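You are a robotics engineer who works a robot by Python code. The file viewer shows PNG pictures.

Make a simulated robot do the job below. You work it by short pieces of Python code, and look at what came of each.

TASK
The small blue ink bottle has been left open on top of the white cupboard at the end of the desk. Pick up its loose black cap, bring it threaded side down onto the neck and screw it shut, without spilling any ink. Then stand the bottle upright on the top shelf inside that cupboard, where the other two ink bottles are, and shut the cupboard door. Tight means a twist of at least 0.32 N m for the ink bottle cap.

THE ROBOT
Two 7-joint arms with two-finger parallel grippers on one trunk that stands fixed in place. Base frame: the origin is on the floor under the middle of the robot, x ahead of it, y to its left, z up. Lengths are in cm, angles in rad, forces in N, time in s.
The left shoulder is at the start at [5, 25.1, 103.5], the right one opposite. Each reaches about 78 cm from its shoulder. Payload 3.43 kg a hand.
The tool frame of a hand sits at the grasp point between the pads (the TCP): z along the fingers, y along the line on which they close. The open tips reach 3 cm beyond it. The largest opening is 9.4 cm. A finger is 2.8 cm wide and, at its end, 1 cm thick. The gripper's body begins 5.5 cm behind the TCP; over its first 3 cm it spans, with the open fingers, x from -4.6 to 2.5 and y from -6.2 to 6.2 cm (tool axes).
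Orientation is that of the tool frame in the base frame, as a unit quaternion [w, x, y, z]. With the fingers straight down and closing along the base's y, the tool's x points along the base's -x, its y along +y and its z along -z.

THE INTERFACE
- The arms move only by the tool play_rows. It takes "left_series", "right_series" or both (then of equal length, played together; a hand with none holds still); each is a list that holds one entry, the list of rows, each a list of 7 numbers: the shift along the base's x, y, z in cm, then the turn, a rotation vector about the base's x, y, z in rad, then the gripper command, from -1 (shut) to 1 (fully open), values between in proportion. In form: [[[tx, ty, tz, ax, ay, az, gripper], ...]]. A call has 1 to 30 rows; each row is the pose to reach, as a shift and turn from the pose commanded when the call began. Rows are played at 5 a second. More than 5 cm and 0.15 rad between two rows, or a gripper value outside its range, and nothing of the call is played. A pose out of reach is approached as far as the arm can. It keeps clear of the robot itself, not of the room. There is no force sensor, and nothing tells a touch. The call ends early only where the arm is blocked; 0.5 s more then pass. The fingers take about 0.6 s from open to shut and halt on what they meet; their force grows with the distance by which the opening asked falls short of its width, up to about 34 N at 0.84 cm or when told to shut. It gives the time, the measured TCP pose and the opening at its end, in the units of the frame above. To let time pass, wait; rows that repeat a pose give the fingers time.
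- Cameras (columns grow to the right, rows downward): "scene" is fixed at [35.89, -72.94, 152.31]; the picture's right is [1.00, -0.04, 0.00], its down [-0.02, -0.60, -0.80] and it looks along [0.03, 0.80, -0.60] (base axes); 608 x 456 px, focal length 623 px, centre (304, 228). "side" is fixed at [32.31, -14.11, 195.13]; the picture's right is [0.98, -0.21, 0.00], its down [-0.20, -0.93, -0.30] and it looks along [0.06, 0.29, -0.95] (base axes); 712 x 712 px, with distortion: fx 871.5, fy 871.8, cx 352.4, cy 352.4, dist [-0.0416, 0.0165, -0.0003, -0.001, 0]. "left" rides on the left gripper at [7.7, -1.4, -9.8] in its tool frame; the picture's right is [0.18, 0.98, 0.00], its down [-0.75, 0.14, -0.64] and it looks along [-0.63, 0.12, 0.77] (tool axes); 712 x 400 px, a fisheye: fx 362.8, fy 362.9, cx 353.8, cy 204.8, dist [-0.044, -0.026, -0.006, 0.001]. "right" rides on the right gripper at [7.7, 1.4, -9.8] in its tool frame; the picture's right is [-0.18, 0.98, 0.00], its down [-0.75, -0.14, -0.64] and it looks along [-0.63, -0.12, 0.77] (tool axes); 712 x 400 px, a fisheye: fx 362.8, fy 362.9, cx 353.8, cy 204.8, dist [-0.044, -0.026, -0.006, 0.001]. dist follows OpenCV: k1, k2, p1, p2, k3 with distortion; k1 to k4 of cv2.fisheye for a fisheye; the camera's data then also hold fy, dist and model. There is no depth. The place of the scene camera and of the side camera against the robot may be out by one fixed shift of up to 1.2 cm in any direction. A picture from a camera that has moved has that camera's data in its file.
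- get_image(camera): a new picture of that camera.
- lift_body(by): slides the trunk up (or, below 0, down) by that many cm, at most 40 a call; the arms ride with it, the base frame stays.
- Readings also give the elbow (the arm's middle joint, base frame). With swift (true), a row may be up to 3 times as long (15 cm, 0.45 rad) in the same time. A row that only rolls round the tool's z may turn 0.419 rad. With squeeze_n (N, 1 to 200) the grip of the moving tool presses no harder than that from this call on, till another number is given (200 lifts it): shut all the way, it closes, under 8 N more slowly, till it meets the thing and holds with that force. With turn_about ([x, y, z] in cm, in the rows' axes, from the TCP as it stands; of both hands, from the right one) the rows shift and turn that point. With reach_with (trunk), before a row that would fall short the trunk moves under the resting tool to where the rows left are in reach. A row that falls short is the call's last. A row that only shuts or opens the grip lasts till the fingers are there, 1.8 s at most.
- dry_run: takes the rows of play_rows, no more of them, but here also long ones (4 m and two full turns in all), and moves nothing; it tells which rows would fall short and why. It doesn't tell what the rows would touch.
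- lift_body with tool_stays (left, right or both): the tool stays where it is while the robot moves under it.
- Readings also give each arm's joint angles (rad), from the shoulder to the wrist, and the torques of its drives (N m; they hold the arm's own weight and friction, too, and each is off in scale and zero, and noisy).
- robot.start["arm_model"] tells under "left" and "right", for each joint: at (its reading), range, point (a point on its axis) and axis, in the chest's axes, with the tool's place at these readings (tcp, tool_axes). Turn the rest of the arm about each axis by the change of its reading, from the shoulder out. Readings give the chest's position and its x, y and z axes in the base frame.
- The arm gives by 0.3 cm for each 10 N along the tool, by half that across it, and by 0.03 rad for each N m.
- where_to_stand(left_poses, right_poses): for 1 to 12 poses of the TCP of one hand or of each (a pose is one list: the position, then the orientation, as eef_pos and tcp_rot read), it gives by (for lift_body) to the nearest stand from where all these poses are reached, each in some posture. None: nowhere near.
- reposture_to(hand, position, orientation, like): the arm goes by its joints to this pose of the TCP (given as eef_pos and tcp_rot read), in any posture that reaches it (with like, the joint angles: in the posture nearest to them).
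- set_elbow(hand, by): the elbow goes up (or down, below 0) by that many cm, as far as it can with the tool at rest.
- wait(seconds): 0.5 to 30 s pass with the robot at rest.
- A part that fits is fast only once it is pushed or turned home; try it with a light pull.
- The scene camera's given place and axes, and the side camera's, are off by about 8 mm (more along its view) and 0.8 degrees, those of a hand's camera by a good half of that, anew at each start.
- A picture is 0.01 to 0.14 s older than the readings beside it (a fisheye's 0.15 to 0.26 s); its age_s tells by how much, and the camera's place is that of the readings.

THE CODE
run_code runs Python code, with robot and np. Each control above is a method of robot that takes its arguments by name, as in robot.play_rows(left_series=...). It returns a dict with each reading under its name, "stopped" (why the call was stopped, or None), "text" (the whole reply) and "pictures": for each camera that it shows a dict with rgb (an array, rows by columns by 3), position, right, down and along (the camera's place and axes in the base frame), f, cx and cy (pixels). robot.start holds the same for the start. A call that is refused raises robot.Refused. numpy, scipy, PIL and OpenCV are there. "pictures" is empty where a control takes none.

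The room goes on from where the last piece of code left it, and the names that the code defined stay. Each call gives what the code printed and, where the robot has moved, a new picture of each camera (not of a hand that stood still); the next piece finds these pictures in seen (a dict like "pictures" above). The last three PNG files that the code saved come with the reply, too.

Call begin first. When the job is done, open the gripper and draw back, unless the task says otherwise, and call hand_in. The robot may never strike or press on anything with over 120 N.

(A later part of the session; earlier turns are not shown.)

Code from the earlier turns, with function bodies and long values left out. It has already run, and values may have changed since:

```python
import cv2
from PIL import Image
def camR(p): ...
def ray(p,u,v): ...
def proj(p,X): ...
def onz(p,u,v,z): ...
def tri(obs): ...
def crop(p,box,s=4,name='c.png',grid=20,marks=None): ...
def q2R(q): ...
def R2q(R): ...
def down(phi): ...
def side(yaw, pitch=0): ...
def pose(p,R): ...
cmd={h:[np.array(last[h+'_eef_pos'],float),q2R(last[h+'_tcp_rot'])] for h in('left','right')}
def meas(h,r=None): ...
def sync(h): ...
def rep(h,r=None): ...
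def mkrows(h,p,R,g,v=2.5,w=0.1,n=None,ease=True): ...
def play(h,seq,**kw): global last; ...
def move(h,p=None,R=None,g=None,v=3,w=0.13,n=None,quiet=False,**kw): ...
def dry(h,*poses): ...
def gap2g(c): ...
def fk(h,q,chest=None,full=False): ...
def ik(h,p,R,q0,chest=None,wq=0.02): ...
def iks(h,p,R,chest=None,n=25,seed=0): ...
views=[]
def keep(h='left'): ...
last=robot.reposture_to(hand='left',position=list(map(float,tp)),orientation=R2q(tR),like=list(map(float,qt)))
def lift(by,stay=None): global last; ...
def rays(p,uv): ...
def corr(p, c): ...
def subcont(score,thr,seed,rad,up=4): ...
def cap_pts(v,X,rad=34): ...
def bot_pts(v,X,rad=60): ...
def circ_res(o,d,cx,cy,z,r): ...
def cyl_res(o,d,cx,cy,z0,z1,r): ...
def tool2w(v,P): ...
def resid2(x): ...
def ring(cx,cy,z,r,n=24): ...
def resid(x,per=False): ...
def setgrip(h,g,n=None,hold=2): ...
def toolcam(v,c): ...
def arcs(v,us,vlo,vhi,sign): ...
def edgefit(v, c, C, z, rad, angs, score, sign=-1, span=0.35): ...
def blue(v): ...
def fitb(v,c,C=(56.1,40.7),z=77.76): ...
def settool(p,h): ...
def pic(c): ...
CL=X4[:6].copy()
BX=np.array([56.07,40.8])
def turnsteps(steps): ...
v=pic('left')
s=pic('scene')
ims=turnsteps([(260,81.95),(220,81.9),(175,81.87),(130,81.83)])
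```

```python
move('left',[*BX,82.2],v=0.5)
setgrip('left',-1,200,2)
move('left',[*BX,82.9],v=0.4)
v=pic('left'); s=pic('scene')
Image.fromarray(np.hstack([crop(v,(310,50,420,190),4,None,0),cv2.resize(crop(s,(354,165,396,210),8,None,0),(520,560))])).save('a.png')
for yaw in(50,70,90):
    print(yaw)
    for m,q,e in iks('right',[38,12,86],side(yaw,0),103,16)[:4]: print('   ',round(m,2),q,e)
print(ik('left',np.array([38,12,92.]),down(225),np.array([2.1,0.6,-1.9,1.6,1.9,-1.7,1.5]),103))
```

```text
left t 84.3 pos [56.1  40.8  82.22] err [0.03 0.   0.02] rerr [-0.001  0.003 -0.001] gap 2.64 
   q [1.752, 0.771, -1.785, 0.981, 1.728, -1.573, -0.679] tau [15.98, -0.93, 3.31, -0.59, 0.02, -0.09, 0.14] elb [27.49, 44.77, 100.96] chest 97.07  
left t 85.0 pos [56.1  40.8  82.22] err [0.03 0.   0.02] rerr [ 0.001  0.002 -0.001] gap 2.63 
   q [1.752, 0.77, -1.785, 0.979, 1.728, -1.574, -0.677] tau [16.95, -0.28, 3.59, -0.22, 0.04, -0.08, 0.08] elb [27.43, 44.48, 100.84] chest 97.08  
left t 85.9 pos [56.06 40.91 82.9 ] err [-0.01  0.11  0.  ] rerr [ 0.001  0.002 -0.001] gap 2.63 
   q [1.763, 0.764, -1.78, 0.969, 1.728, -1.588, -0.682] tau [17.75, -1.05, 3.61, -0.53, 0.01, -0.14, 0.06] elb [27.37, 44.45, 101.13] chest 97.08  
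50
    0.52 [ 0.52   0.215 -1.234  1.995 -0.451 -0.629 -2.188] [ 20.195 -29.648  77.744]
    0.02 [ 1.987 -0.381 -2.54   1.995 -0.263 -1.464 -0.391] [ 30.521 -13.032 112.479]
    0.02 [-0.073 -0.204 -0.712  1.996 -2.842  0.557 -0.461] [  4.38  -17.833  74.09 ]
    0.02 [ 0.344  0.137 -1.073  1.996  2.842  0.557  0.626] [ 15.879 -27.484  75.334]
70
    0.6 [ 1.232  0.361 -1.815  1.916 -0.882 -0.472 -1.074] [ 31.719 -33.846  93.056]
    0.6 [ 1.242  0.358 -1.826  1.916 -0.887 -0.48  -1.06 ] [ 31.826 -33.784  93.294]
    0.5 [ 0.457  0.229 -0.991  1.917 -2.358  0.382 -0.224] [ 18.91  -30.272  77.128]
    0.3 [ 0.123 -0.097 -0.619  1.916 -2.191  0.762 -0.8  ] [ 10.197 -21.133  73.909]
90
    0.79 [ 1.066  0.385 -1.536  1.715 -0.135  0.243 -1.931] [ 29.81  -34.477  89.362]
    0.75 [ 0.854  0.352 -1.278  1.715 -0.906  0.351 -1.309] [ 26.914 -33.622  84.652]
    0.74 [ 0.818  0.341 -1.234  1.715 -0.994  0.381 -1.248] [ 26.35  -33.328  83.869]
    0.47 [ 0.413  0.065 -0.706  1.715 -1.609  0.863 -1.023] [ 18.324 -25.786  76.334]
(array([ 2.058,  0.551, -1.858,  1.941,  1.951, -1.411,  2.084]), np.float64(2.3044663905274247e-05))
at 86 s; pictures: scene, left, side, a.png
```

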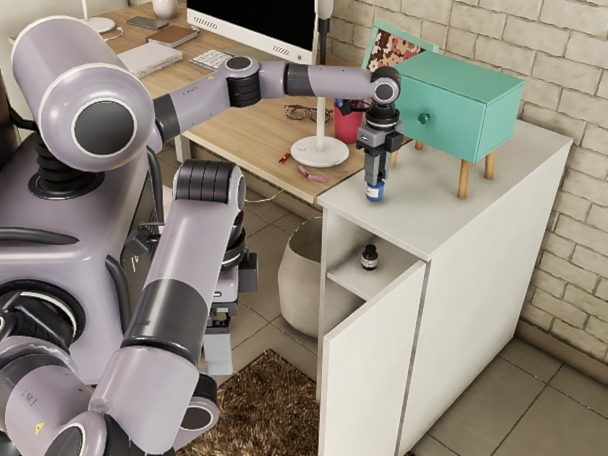

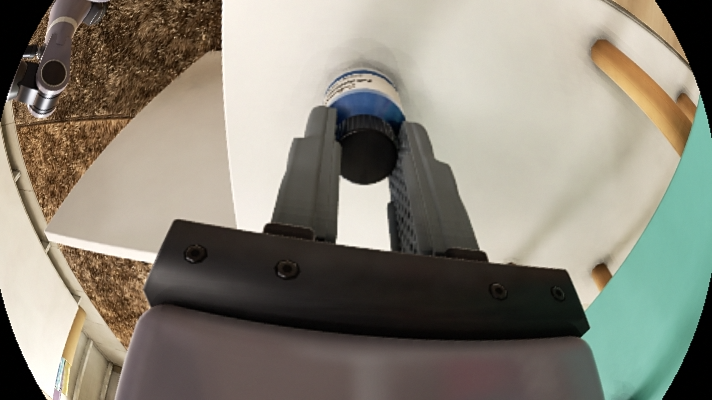

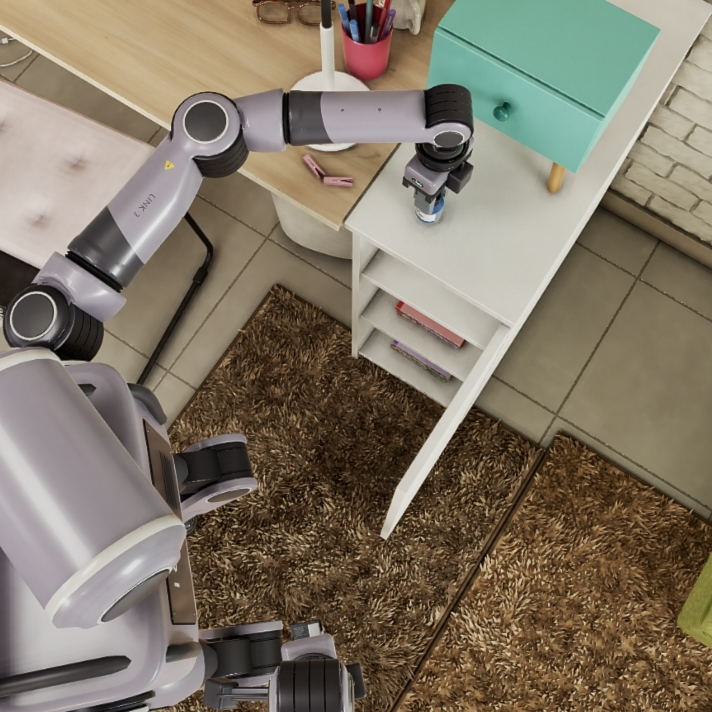

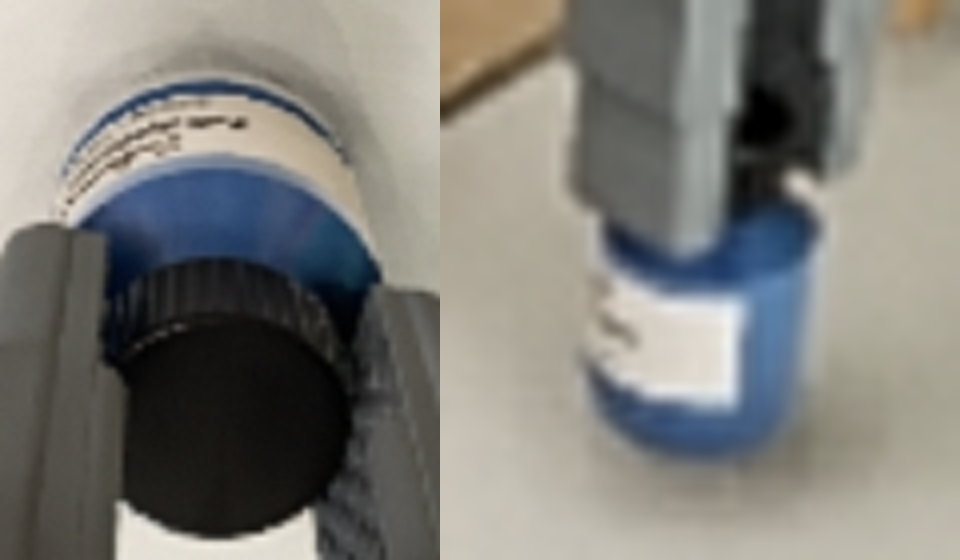

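```python
dry('right',([33,-14,95],down(130)),([36,-8,92],side(85,80)),([37,-3,89],side(85,40)),([37.1,2,87],side(85,0)),([38,14,87],side(85,0)))
q=np.array(last['right_joint angles'])
for p,R in (([33,-14,95],down(130)),([36,-8,92],side(85,80)),([37,-3,89],side(85,60)),([37,-3,89],side(85,40)),([37,-3,89],side(85,20)),([37.1,2,87],side(85,0)),([38,14,87],side(85,0))):
    q,e=ik('right',np.array(p,float),R,q); print(q,round(e,2),fk('right',q,full=True)[2][3])
```

```text
every row is in reach
[ 2.164  0.656 -1.628  2.017 -1.015  1.644 -0.901] 0.0 [ 25.575 -41.722 110.853]
[ 2.146  0.545 -1.751  1.94  -1.044  1.349 -0.149] 0.0 [ 27.348 -38.915 111.169]
[ 1.978  0.599 -1.733  2.012 -1.171  0.976 -0.133] 0.0 [ 28.669 -40.302 106.952]
[ 1.807  0.791 -1.687  2.125 -1.203  0.672 -0.261] 0.0 [ 26.723 -44.915 102.087]
[ 1.484  0.916 -1.531  2.171 -1.081  0.42  -0.59 ] 0.0 [ 24.594 -47.54   95.449]
[ 0.932  0.719 -1.204  2.077 -0.982  0.288 -1.02 ] 0.0 [ 24.34  -43.355  83.575]
[ 1.235  0.349 -1.543  1.839 -0.928 -0.003 -0.97 ] 0.0 [ 32.007 -33.461  87.683]
at 86 s; pictures: scene, side
```

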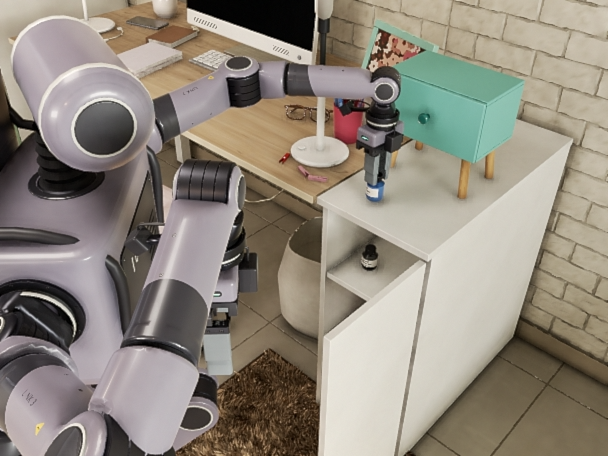

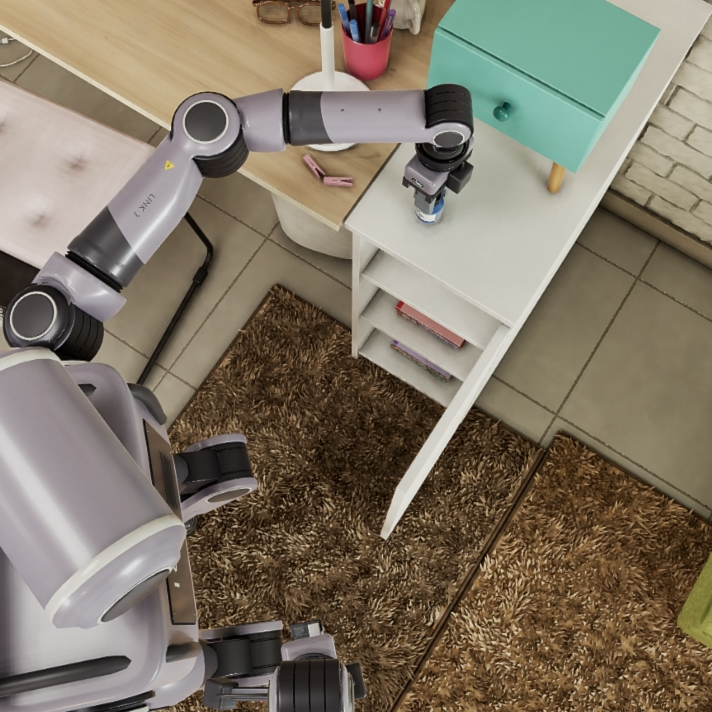

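```python
def path(h,poses,v=3,w=0.13,g=None,**kw):
    for p,R in poses:
        if not move(h,p,R,g=g,v=v,w=w,quiet=True,**kw): rep(h); return False
    rep(h); return True
hR=np.array([np.cos(np.radians(100)),np.sin(np.radians(100)),0]); MP=np.array([38,15,87.])
path('right',[([34,-12,95],down(110)),([38,-3,90],side(100,45)),(MP-11*hR,side(100,0))],v=4,w=0.145)
```

```text
right t 93.3 pos [40.11  4.09 87.2 ] err [ 0.2   -0.077  0.2  ] rerr [-0.    -0.     0.002] gap 9.41 
   q [1.045, 0.548, -1.215, 1.737, -0.588, 0.675, -1.368] tau [12.5, -0.69, 5.0, 3.01, 0.71, -0.22, 0.01] elb [28.2, -38.87, 84.53] chest 97.0
at 93 s; pictures: scene, right, side
```

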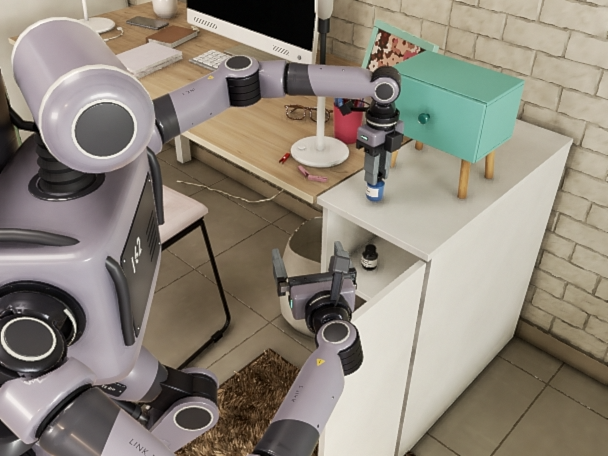

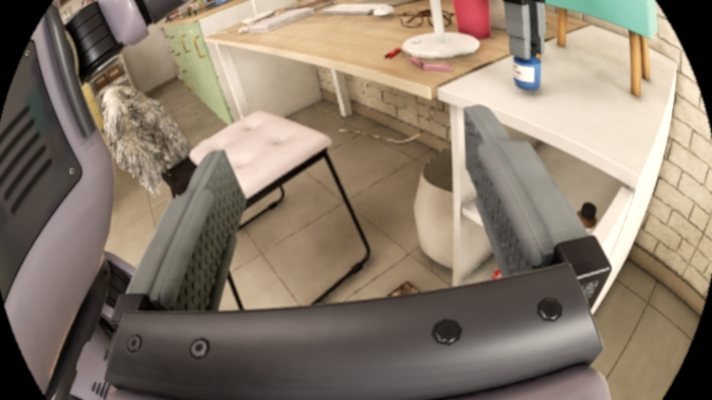

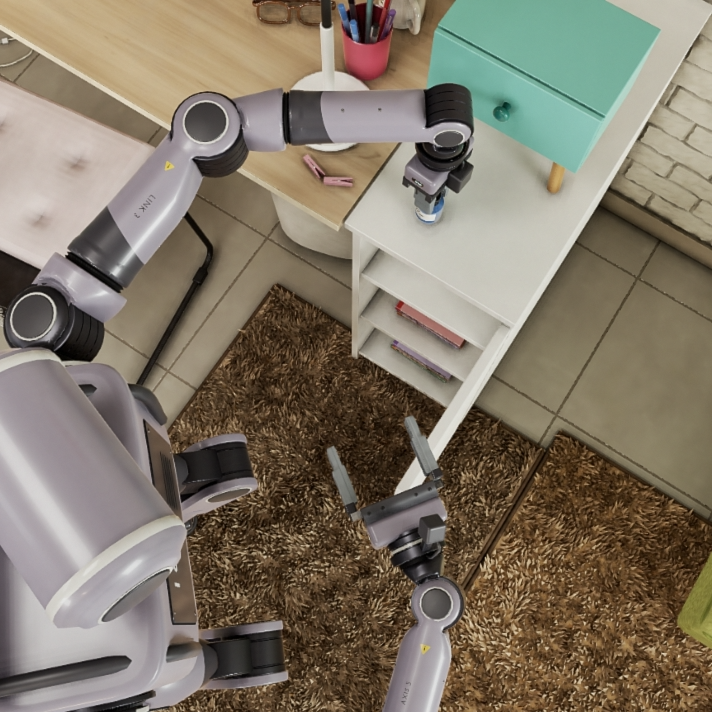

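```python
dry('left',([*BX,83.2],down(220)),([52,36,88],down(220)),([38,15,93],down(220)))
path('left',[([*BX,83.2],down(220)),([53,37,87],down(220)),([38,15,93],down(220))],v=2.5,w=0.13)
```

```text
every row is in reach
left t 102.5 pos [38.09 14.92 93.1 ] err [ 0.09 -0.08  0.1 ] rerr [ 0.     0.    -0.004] gap 2.63 
   q [2.115, 0.639, -1.712, 1.881, 2.04, -1.621, 1.916] tau [13.57, -0.27, 4.16, -1.93, 0.05, -0.03, 0.07] elb [26.55, 41.46, 109.7] chest 97.01
at 103 s; pictures: scene, right, left, side
```

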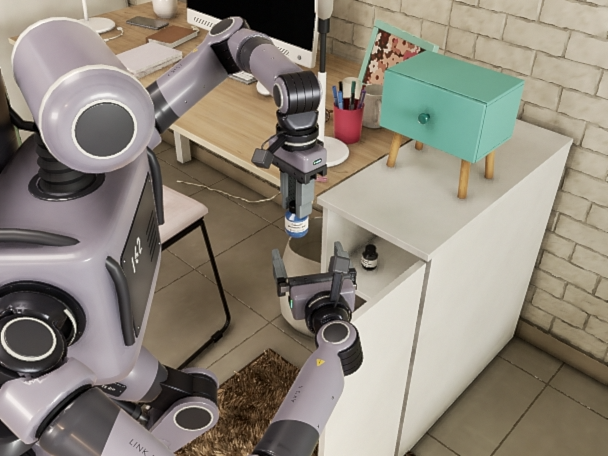

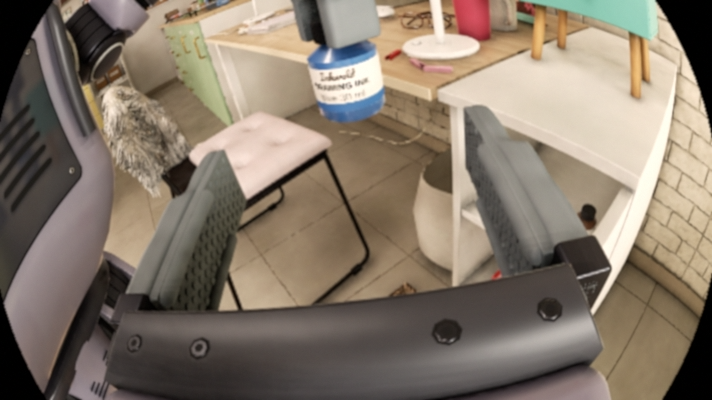

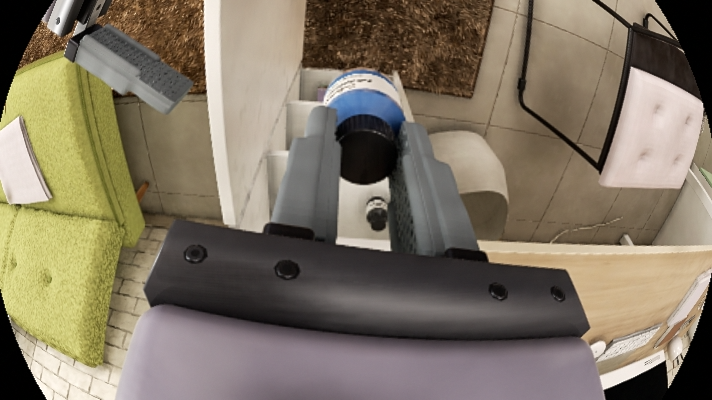

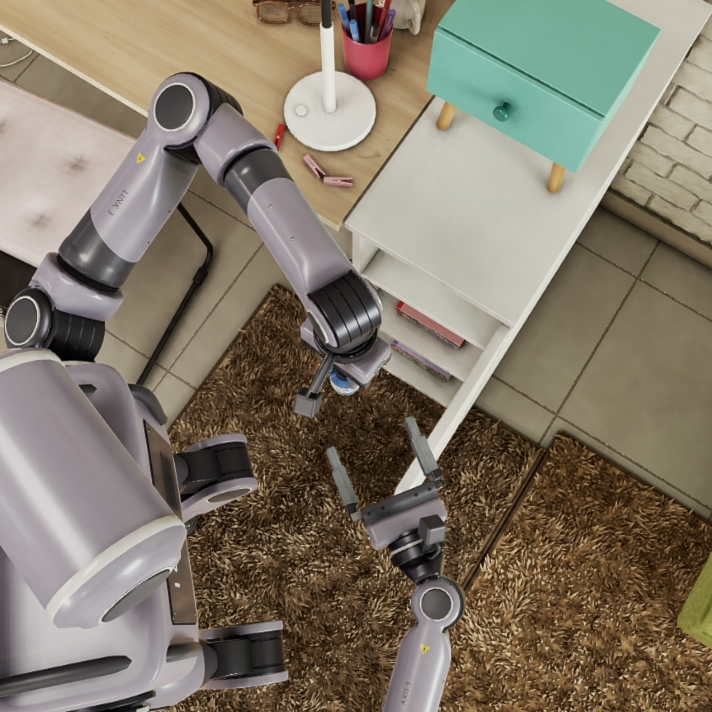

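```python
dry('right',(MP-1.0*hR,side(100,0)))
move('right',MP-1.0*hR,side(100,0),v=1.8)
setgrip('right',gap2g(5.6))
vl=pic('left'); vr=pic('right'); vs=pic('side')
rp,rR=cmd['right']
T=[rp+rR.apply([sx*1.37,sy*2.8,3]) for sy in(-1,1) for sx in(1,-1)]
crop(vl,(220,0,500,200),4,'a.png',20,proj(corr(vl,CL),T))
crop(vr,(220,60,500,280),4,'b.png',20,np.vstack([proj(vr,T),proj(vr,ring(38,15,85.32,2)),proj(vr,ring(38,15,88.67,2))]))
```

```text
every row is in reach
right t 104.6 pos [38.21 13.89 87.05] err [ 0.036 -0.125  0.05 ] rerr [-0. -0. -0.] gap 9.41 
   q [1.101, 0.284, -1.319, 1.637, -0.688, 0.494, -1.297] tau [13.39, -1.06, 4.95, 3.41, 0.44, -0.51, 0.04] elb [30.92, -31.67, 84.04] chest 97.01  
right t 105.6 pos [38.21 13.89 87.05] err [ 0.036 -0.125  0.05 ] rerr [-0.    -0.     0.002] gap 5.59 
   q [1.101, 0.284, -1.319, 1.637, -0.688, 0.494, -1.297] tau [13.03, -1.78, 4.93, 3.21, 0.45, -0.35, -0.02] elb [30.92, -31.67, 84.04] chest 97.01
at 106 s; pictures: scene, right, side, a.png, b.png
```

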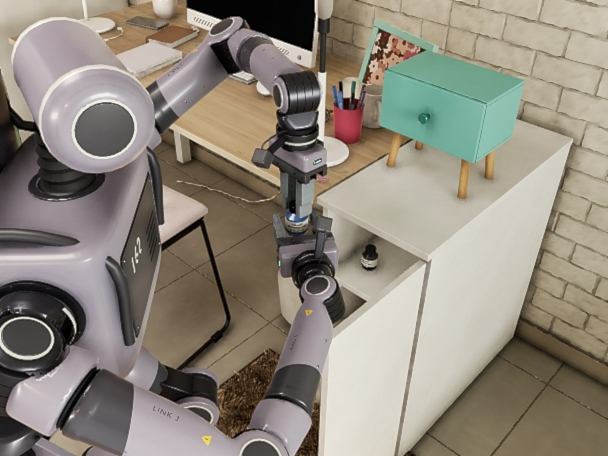

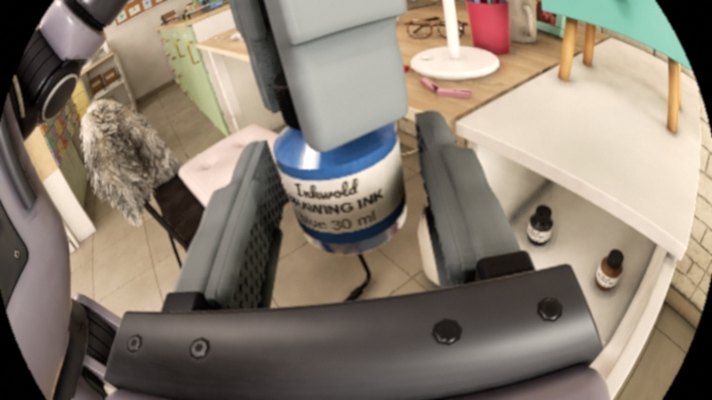

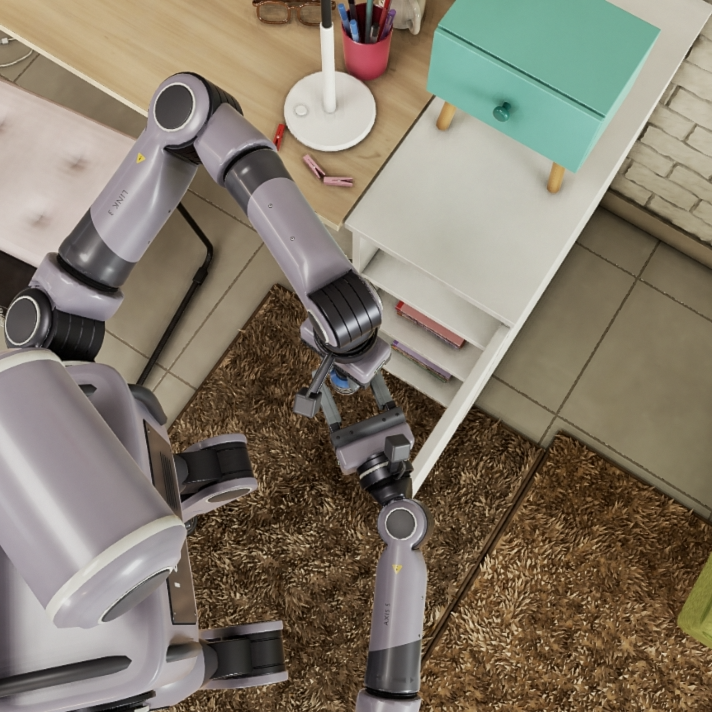

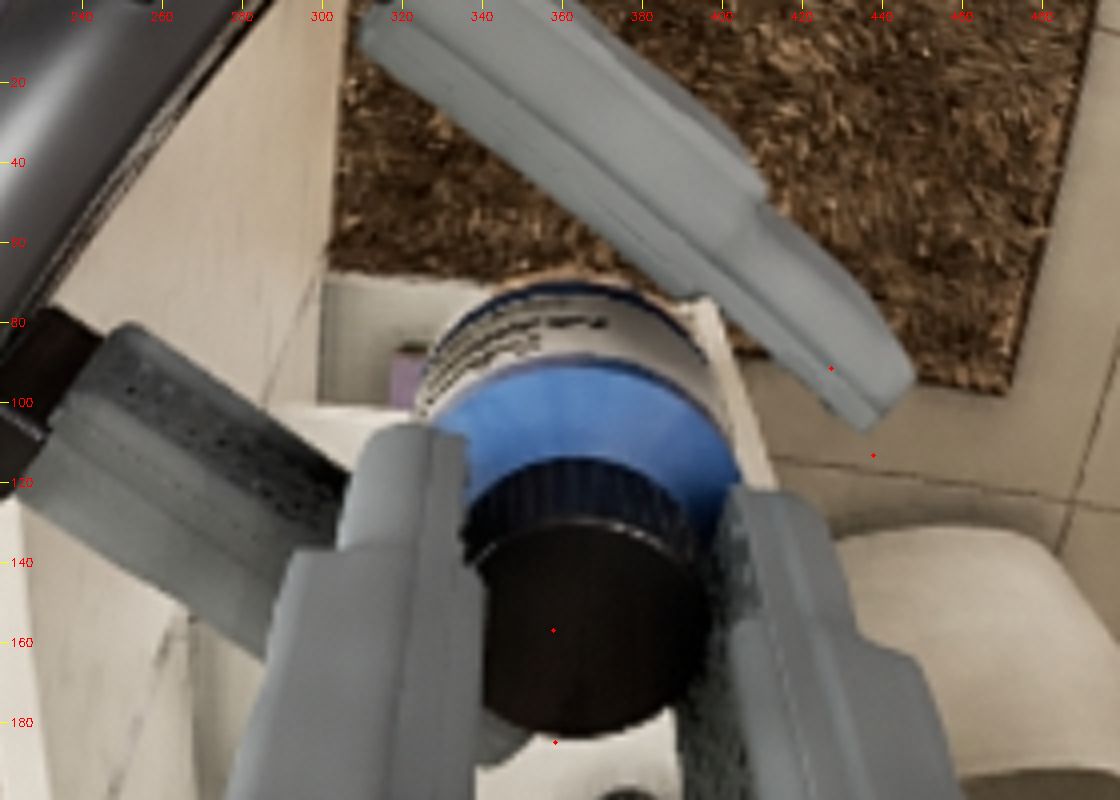

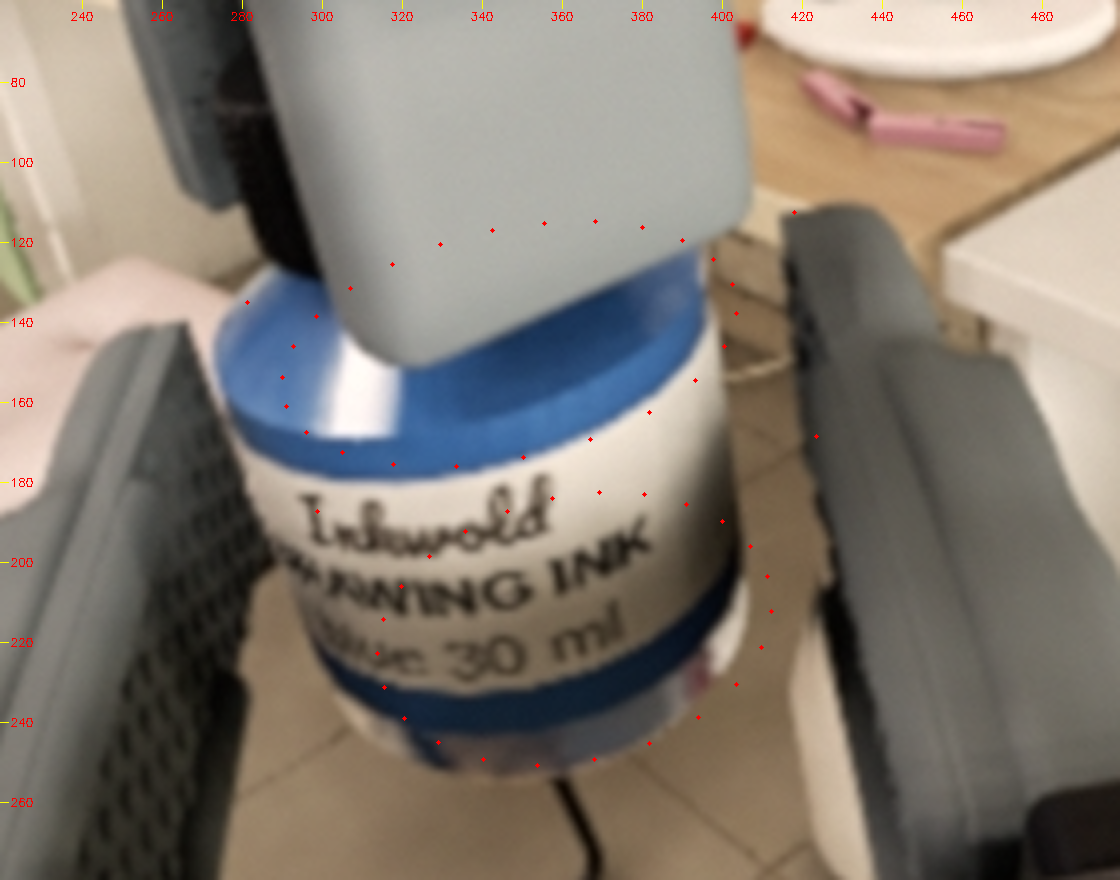

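```python
def avgtau(n=5):
    global last
    T=[];Q=[]
    for i in range(n):
        last=robot.wait(seconds=0.5); T.append([last['left_joint torques'],last['right_joint torques']])
    T=np.array(T); return T.mean(0),T.std(0)
m0,s0=avgtau(); print(m0,s0)
setgrip('right',-1,15,3)
setgrip('right',-1,200,2)
m1,s1=avgtau(); print(m1,s1); rep('left'); rep('right')
vr0=pic('right'); vl0=pic('left')
Image.fromarray(np.hstack([crop(vr0,(250,60,450,280),3,None,0),crop(vl0,(270,20,470,240),3,None,0)])).save('a.png')
```

```text
[[13.122 -0.126  4.09  -1.856  0.028 -0.058  0.07 ]
 [13.094 -1.212  4.94   3.07   0.488 -0.376  0.   ]] [[0.013 0.034 0.041 0.055 0.012 0.007 0.009]
 [0.145 0.194 0.2   0.099 0.027 0.016 0.026]]
right t 109.9 pos [38.23 13.89 87.04] err [ 0.056 -0.125  0.04 ] rerr [-0.001 -0.001 -0.001] gap 3.98 
   q [1.101, 0.283, -1.319, 1.635, -0.688, 0.496, -1.299] tau [13.29, -1.51, 4.83, 2.97, 0.5, -0.42, -0.06] elb [30.92, -31.67, 84.04] chest 97.01  
right t 110.7 pos [38.24 13.86 87.07] err [ 0.066 -0.155  0.07 ] rerr [-0.002 -0.002  0.002] gap 3.89 
   q [1.103, 0.284, -1.319, 1.635, -0.688, 0.496, -1.297] tau [13.32, -1.26, 5.23, 3.32, 0.6, -0.36, 0.02] elb [30.92, -31.67, 84.04] chest 97.01  
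[[12.778 -0.39   3.992 -1.87   0.076  0.21   0.094]
 [13.256 -1.804  4.898  3.454  0.564 -0.478  0.004]] [[0.035 0.121 0.068 0.022 0.015 0.009 0.01 ]
 [0.115 0.106 0.053 0.101 0.021 0.019 0.022]]
left t 113.3 pos [38.1  14.97 93.12] err [ 0.1  -0.03  0.12] rerr [ 0.004  0.001 -0.005] gap 2.63 
   q [2.115, 0.639, -1.712, 1.88, 2.04, -1.623, 1.915] tau [12.79, -0.4, 3.94, -1.84, 0.05, 0.21, 0.11] elb [26.55, 41.46, 109.7] chest 97.01  
right t 113.3 pos [38.24 13.86 87.06] err [ 0.066 -0.155  0.06 ] rerr [-0.001 -0.001  0.001] gap 3.88 
   q [1.103, 0.284, -1.318, 1.635, -0.688, 0.496, -1.297] tau [13.1, -1.89, 4.81, 3.3, 0.56, -0.49, 0.0] elb [30.92, -31.67, 84.04] chest 97.01
at 113 s; pictures: scene, right, side, a.png
```

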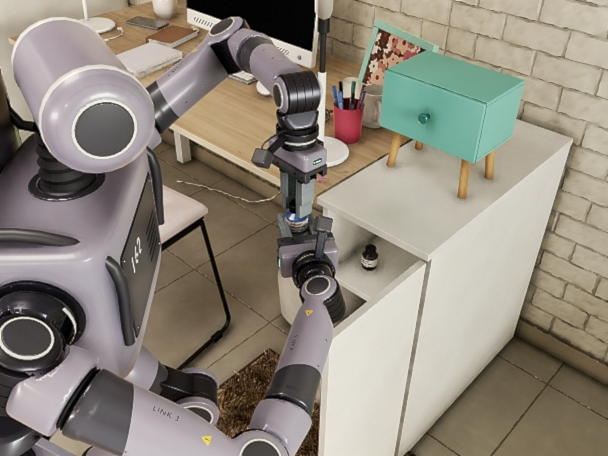

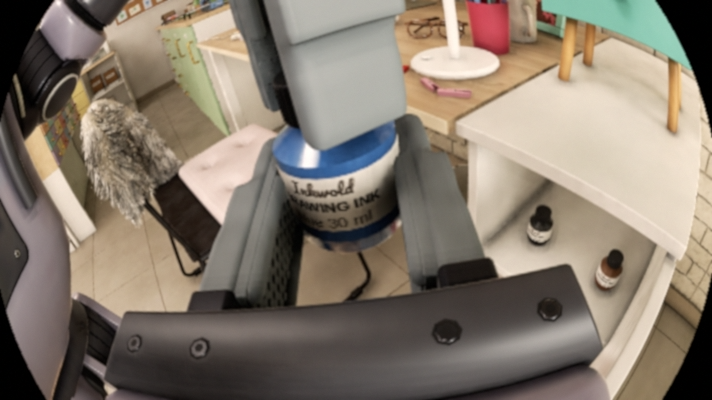

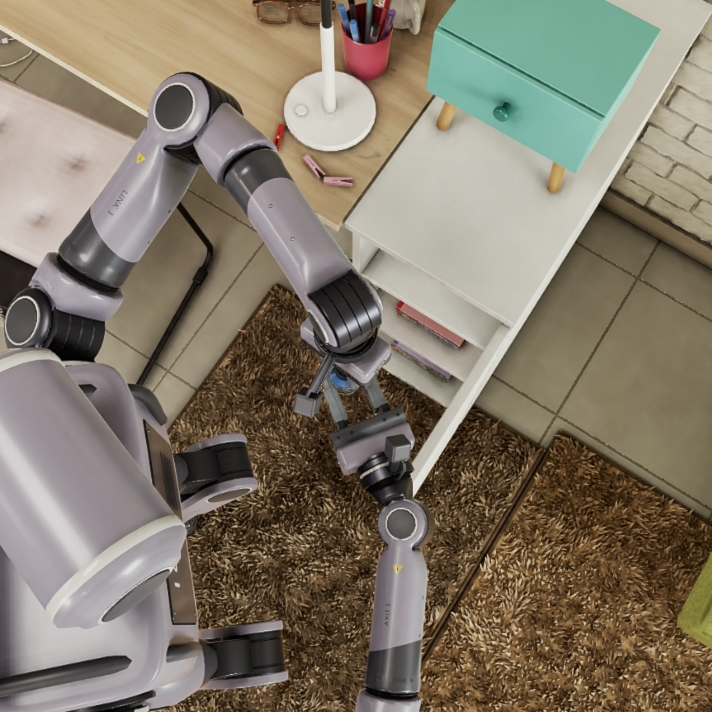

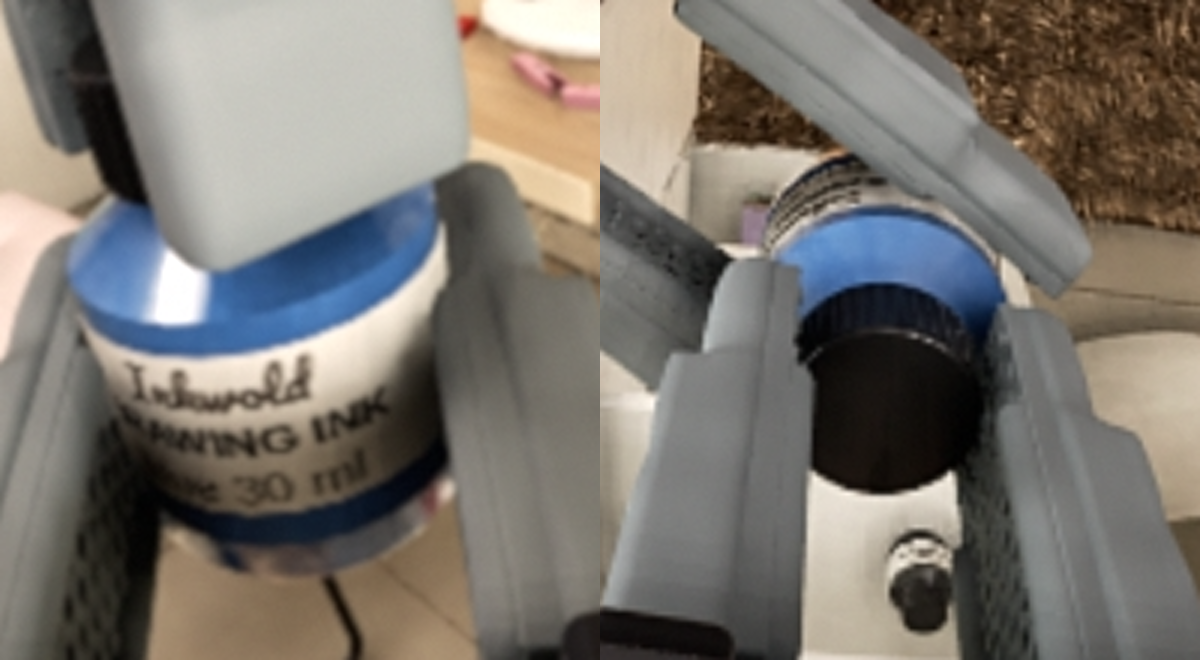

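```python
LP=np.array([38,15,93.]); phi=220
def tight(steps,lim,d=4):
    global phi,last
    for i in range(steps):
        phi-=d
        ok=move('left',LP,down(phi),n=2,quiet=True)
        last=robot.wait(seconds=0.5)
        p,R=meas('left'); tl=last['left_joint torques']
        print(phi,'rerr',round((R*cmd['left'][1].inv()).as_rotvec()[2],3),tl,last['right_joint torques'],last['left_finger_gap'],last['right_finger_gap'])
        if tl[6]<-lim or not ok: break
tight(12,0.47)
vr=pic('right'); vl=pic('left')
Image.fromarray(np.hstack([crop(vr,(250,60,450,280),3,None,0),crop(vl,(270,20,470,240),3,None,0)])).save('a.png')
```

```text
216 rerr 0.006 [12.97, 0.02, 3.99, -1.67, 0.05, 0.01, -0.07] [13.93, -2.07, 4.96, 3.07, 0.54, -0.32, 0.0] 2.63 3.88
212 rerr 0.007 [12.95, -0.48, 3.97, -1.19, 0.34, -0.14, -0.18] [13.64, -1.01, 5.79, 2.43, 0.64, -0.58, 0.01] 2.63 3.88
208 rerr 0.01 [12.75, -0.35, 4.01, -0.92, 0.46, -0.21, -0.3] [13.76, -1.09, 5.57, 2.4, 0.63, -0.63, 0.11] 2.63 3.88
204 rerr 0.008 [12.83, -0.69, 4.16, -0.84, 0.6, -0.19, -0.42] [13.1, -0.68, 5.06, 2.46, 0.52, -0.62, 0.08] 2.63 3.86
200 rerr 0.011 [12.58, -0.83, 4.19, -0.71, 0.59, -0.14, -0.55] [13.55, -0.52, 5.6, 2.35, 0.61, -0.55, 0.11] 2.63 3.86
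at 119 s; pictures: scene, right, left, side, a.png
```

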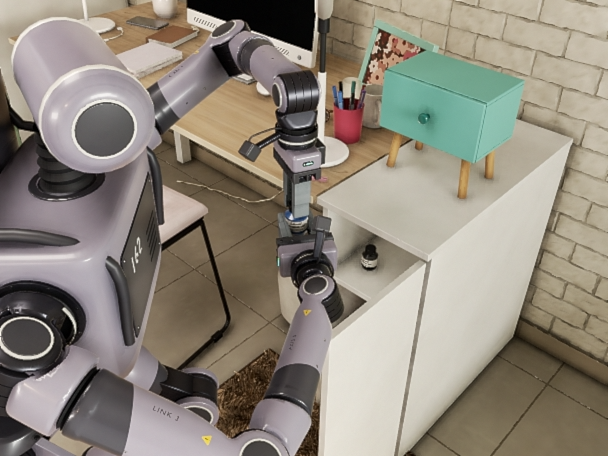

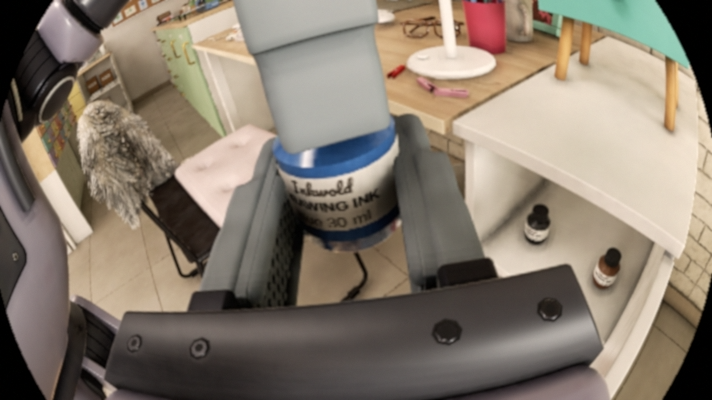

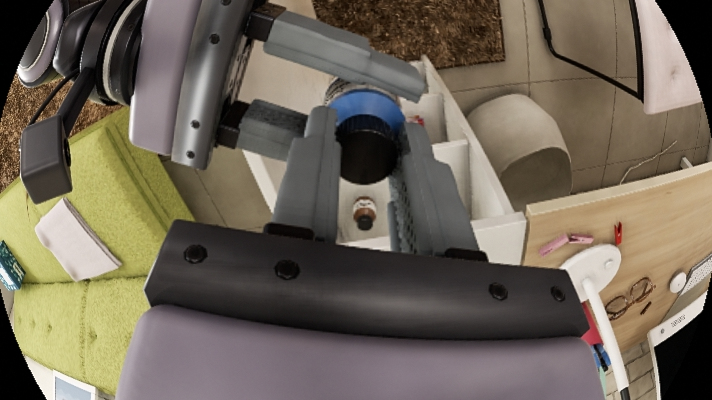

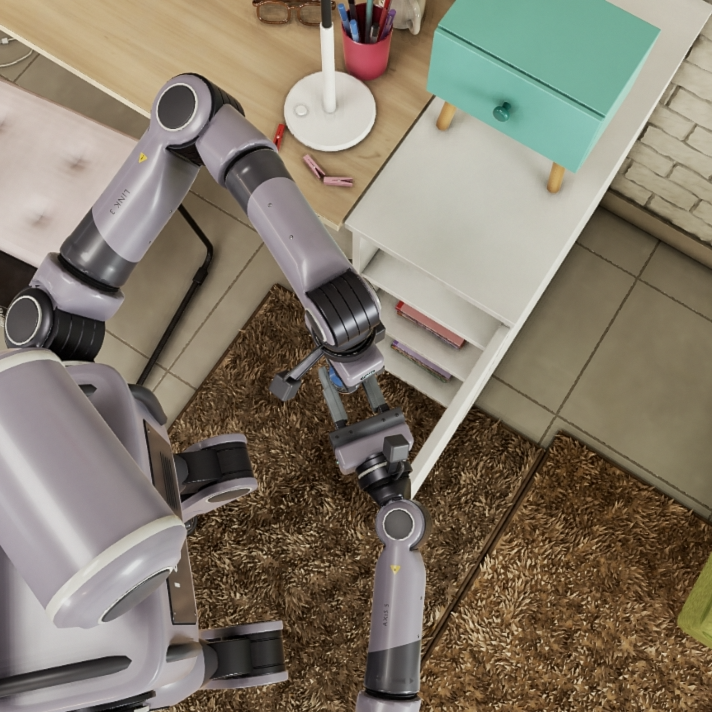

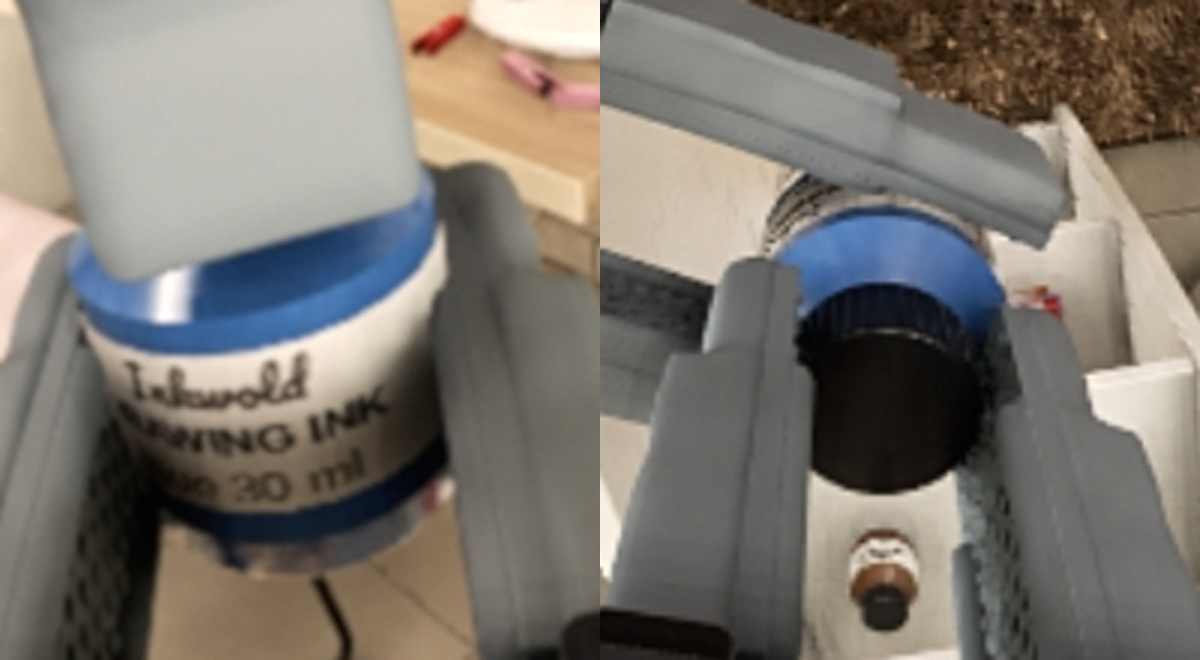

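```python
setgrip('right',gap2g(5.2))
m,s=avgtau(3); print(m)
setgrip('right',-1,15,3); setgrip('right',-1,200,2)
m,s=avgtau(2); print(m)
tight(5,0.40,d=1)
```

```text
right t 119.9 pos [38.25 13.9  87.08] err [ 0.076 -0.115  0.08 ] rerr [-0.004 -0.004 -0.006] gap 5.19 
   q [1.107, 0.286, -1.323, 1.641, -0.691, 0.487, -1.293] tau [12.77, -1.48, 4.94, 2.65, 0.51, -0.35, 0.0] elb [31.35, -31.72, 84.34] chest 97.02  
[[13.247 -0.043  4.103 -1.783  0.033 -0.05   0.06 ]
 [13.087 -1.477  4.65   2.897  0.46  -0.37  -0.01 ]]
right t 123.5 pos [38.13 13.97 87.05] err [-0.044 -0.045  0.05 ] rerr [-0.006 -0.005 -0.004] gap 4.01 
   q [1.107, 0.286, -1.325, 1.642, -0.691, 0.487, -1.292] tau [13.22, -0.72, 4.89, 2.92, 0.5, -0.5, 0.01] elb [31.35, -31.72, 84.34] chest 97.02  
right t 124.0 pos [38.14 13.93 87.04] err [-0.034 -0.085  0.04 ] rerr [-0.003 -0.003 -0.005] gap 3.89 
   q [1.107, 0.288, -1.325, 1.644, -0.691, 0.485, -1.292] tau [12.54, -1.55, 5.13, 3.01, 0.51, -0.45, -0.06] elb [31.16, -31.77, 84.5] chest 97.02  
[[13.08  -0.71   4.31  -1.695  0.27   0.25   0.015]
 [12.88  -1.325  4.9    2.93   0.445 -0.555  0.02 ]]
199 rerr 0.006 [13.12, -1.01, 4.39, -1.09, 0.52, 0.02, -0.35] [13.1, -1.16, 5.11, 2.57, 0.47, -0.52, 0.07] 2.63 3.92
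198 rerr 0.013 [12.65, -0.37, 4.42, -0.68, 0.52, 0.04, -0.51] [12.91, -0.87, 4.5, 2.49, 0.37, -0.38, -0.01] 2.63 3.92
at 128 s; pictures: scene, right, side
```

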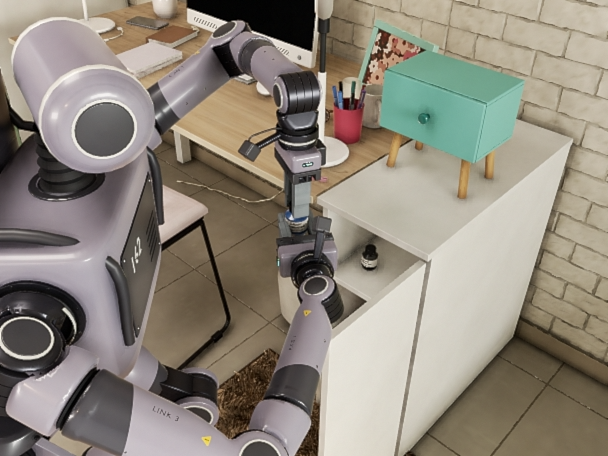

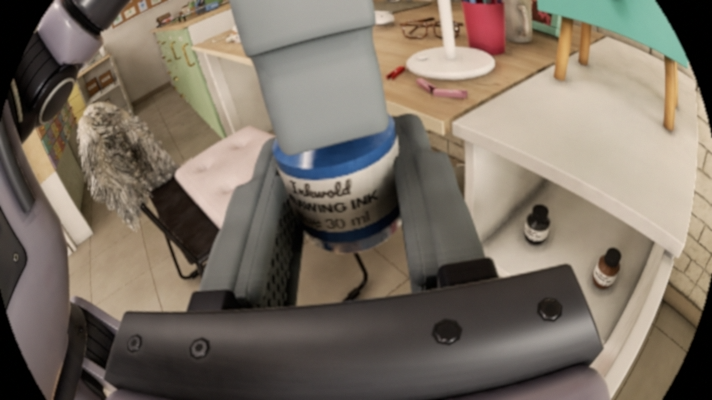

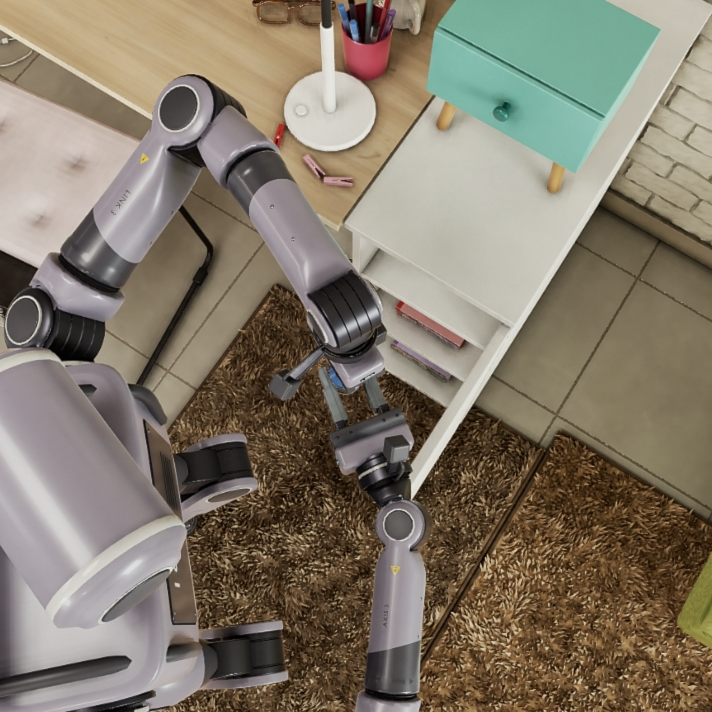

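```python
setgrip('right',1,None,2)
move('right',MP-12*hR,v=2.5,quiet=True)
path('right',[([33,-8,95],side(100,10))])
for i in(0,1,2,3):
    pass
a=crop(views[1],(120,0,480,220),3,None,20); Image.fromarray(a).save('a.png')
a=crop(views[0],(120,0,480,250),3,None,20); Image.fromarray(a).save('b.png')
a=crop(views[2],(130,0,540,140),3,None,20); Image.fromarray(a).save('c.png')
```

```text
right t 128.7 pos [38.22 14.08 87.06] err [0.046 0.065 0.06 ] rerr [ 0.    -0.002 -0.   ] gap 9.39 
   q [1.101, 0.283, -1.318, 1.635, -0.689, 0.494, -1.299] tau [12.33, -0.99, 4.82, 3.08, 0.48, -0.31, 0.02] elb [31.11, -31.63, 84.19] chest 97.02  
right t 132.6 pos [32.94 -8.   95.21] err [-0.06  0.    0.21] rerr [-0.001  0.    -0.001] gap 9.39 
   q [1.269, 1.052, -1.15, 2.154, -0.531, 0.778, -1.065] tau [10.05, 1.79, 4.56, 0.6, 0.73, -0.51, -0.04] elb [20.79, -50.0, 92.64] chest 96.68
at 133 s; pictures: scene, right, side, a.png, b.png, c.png
```

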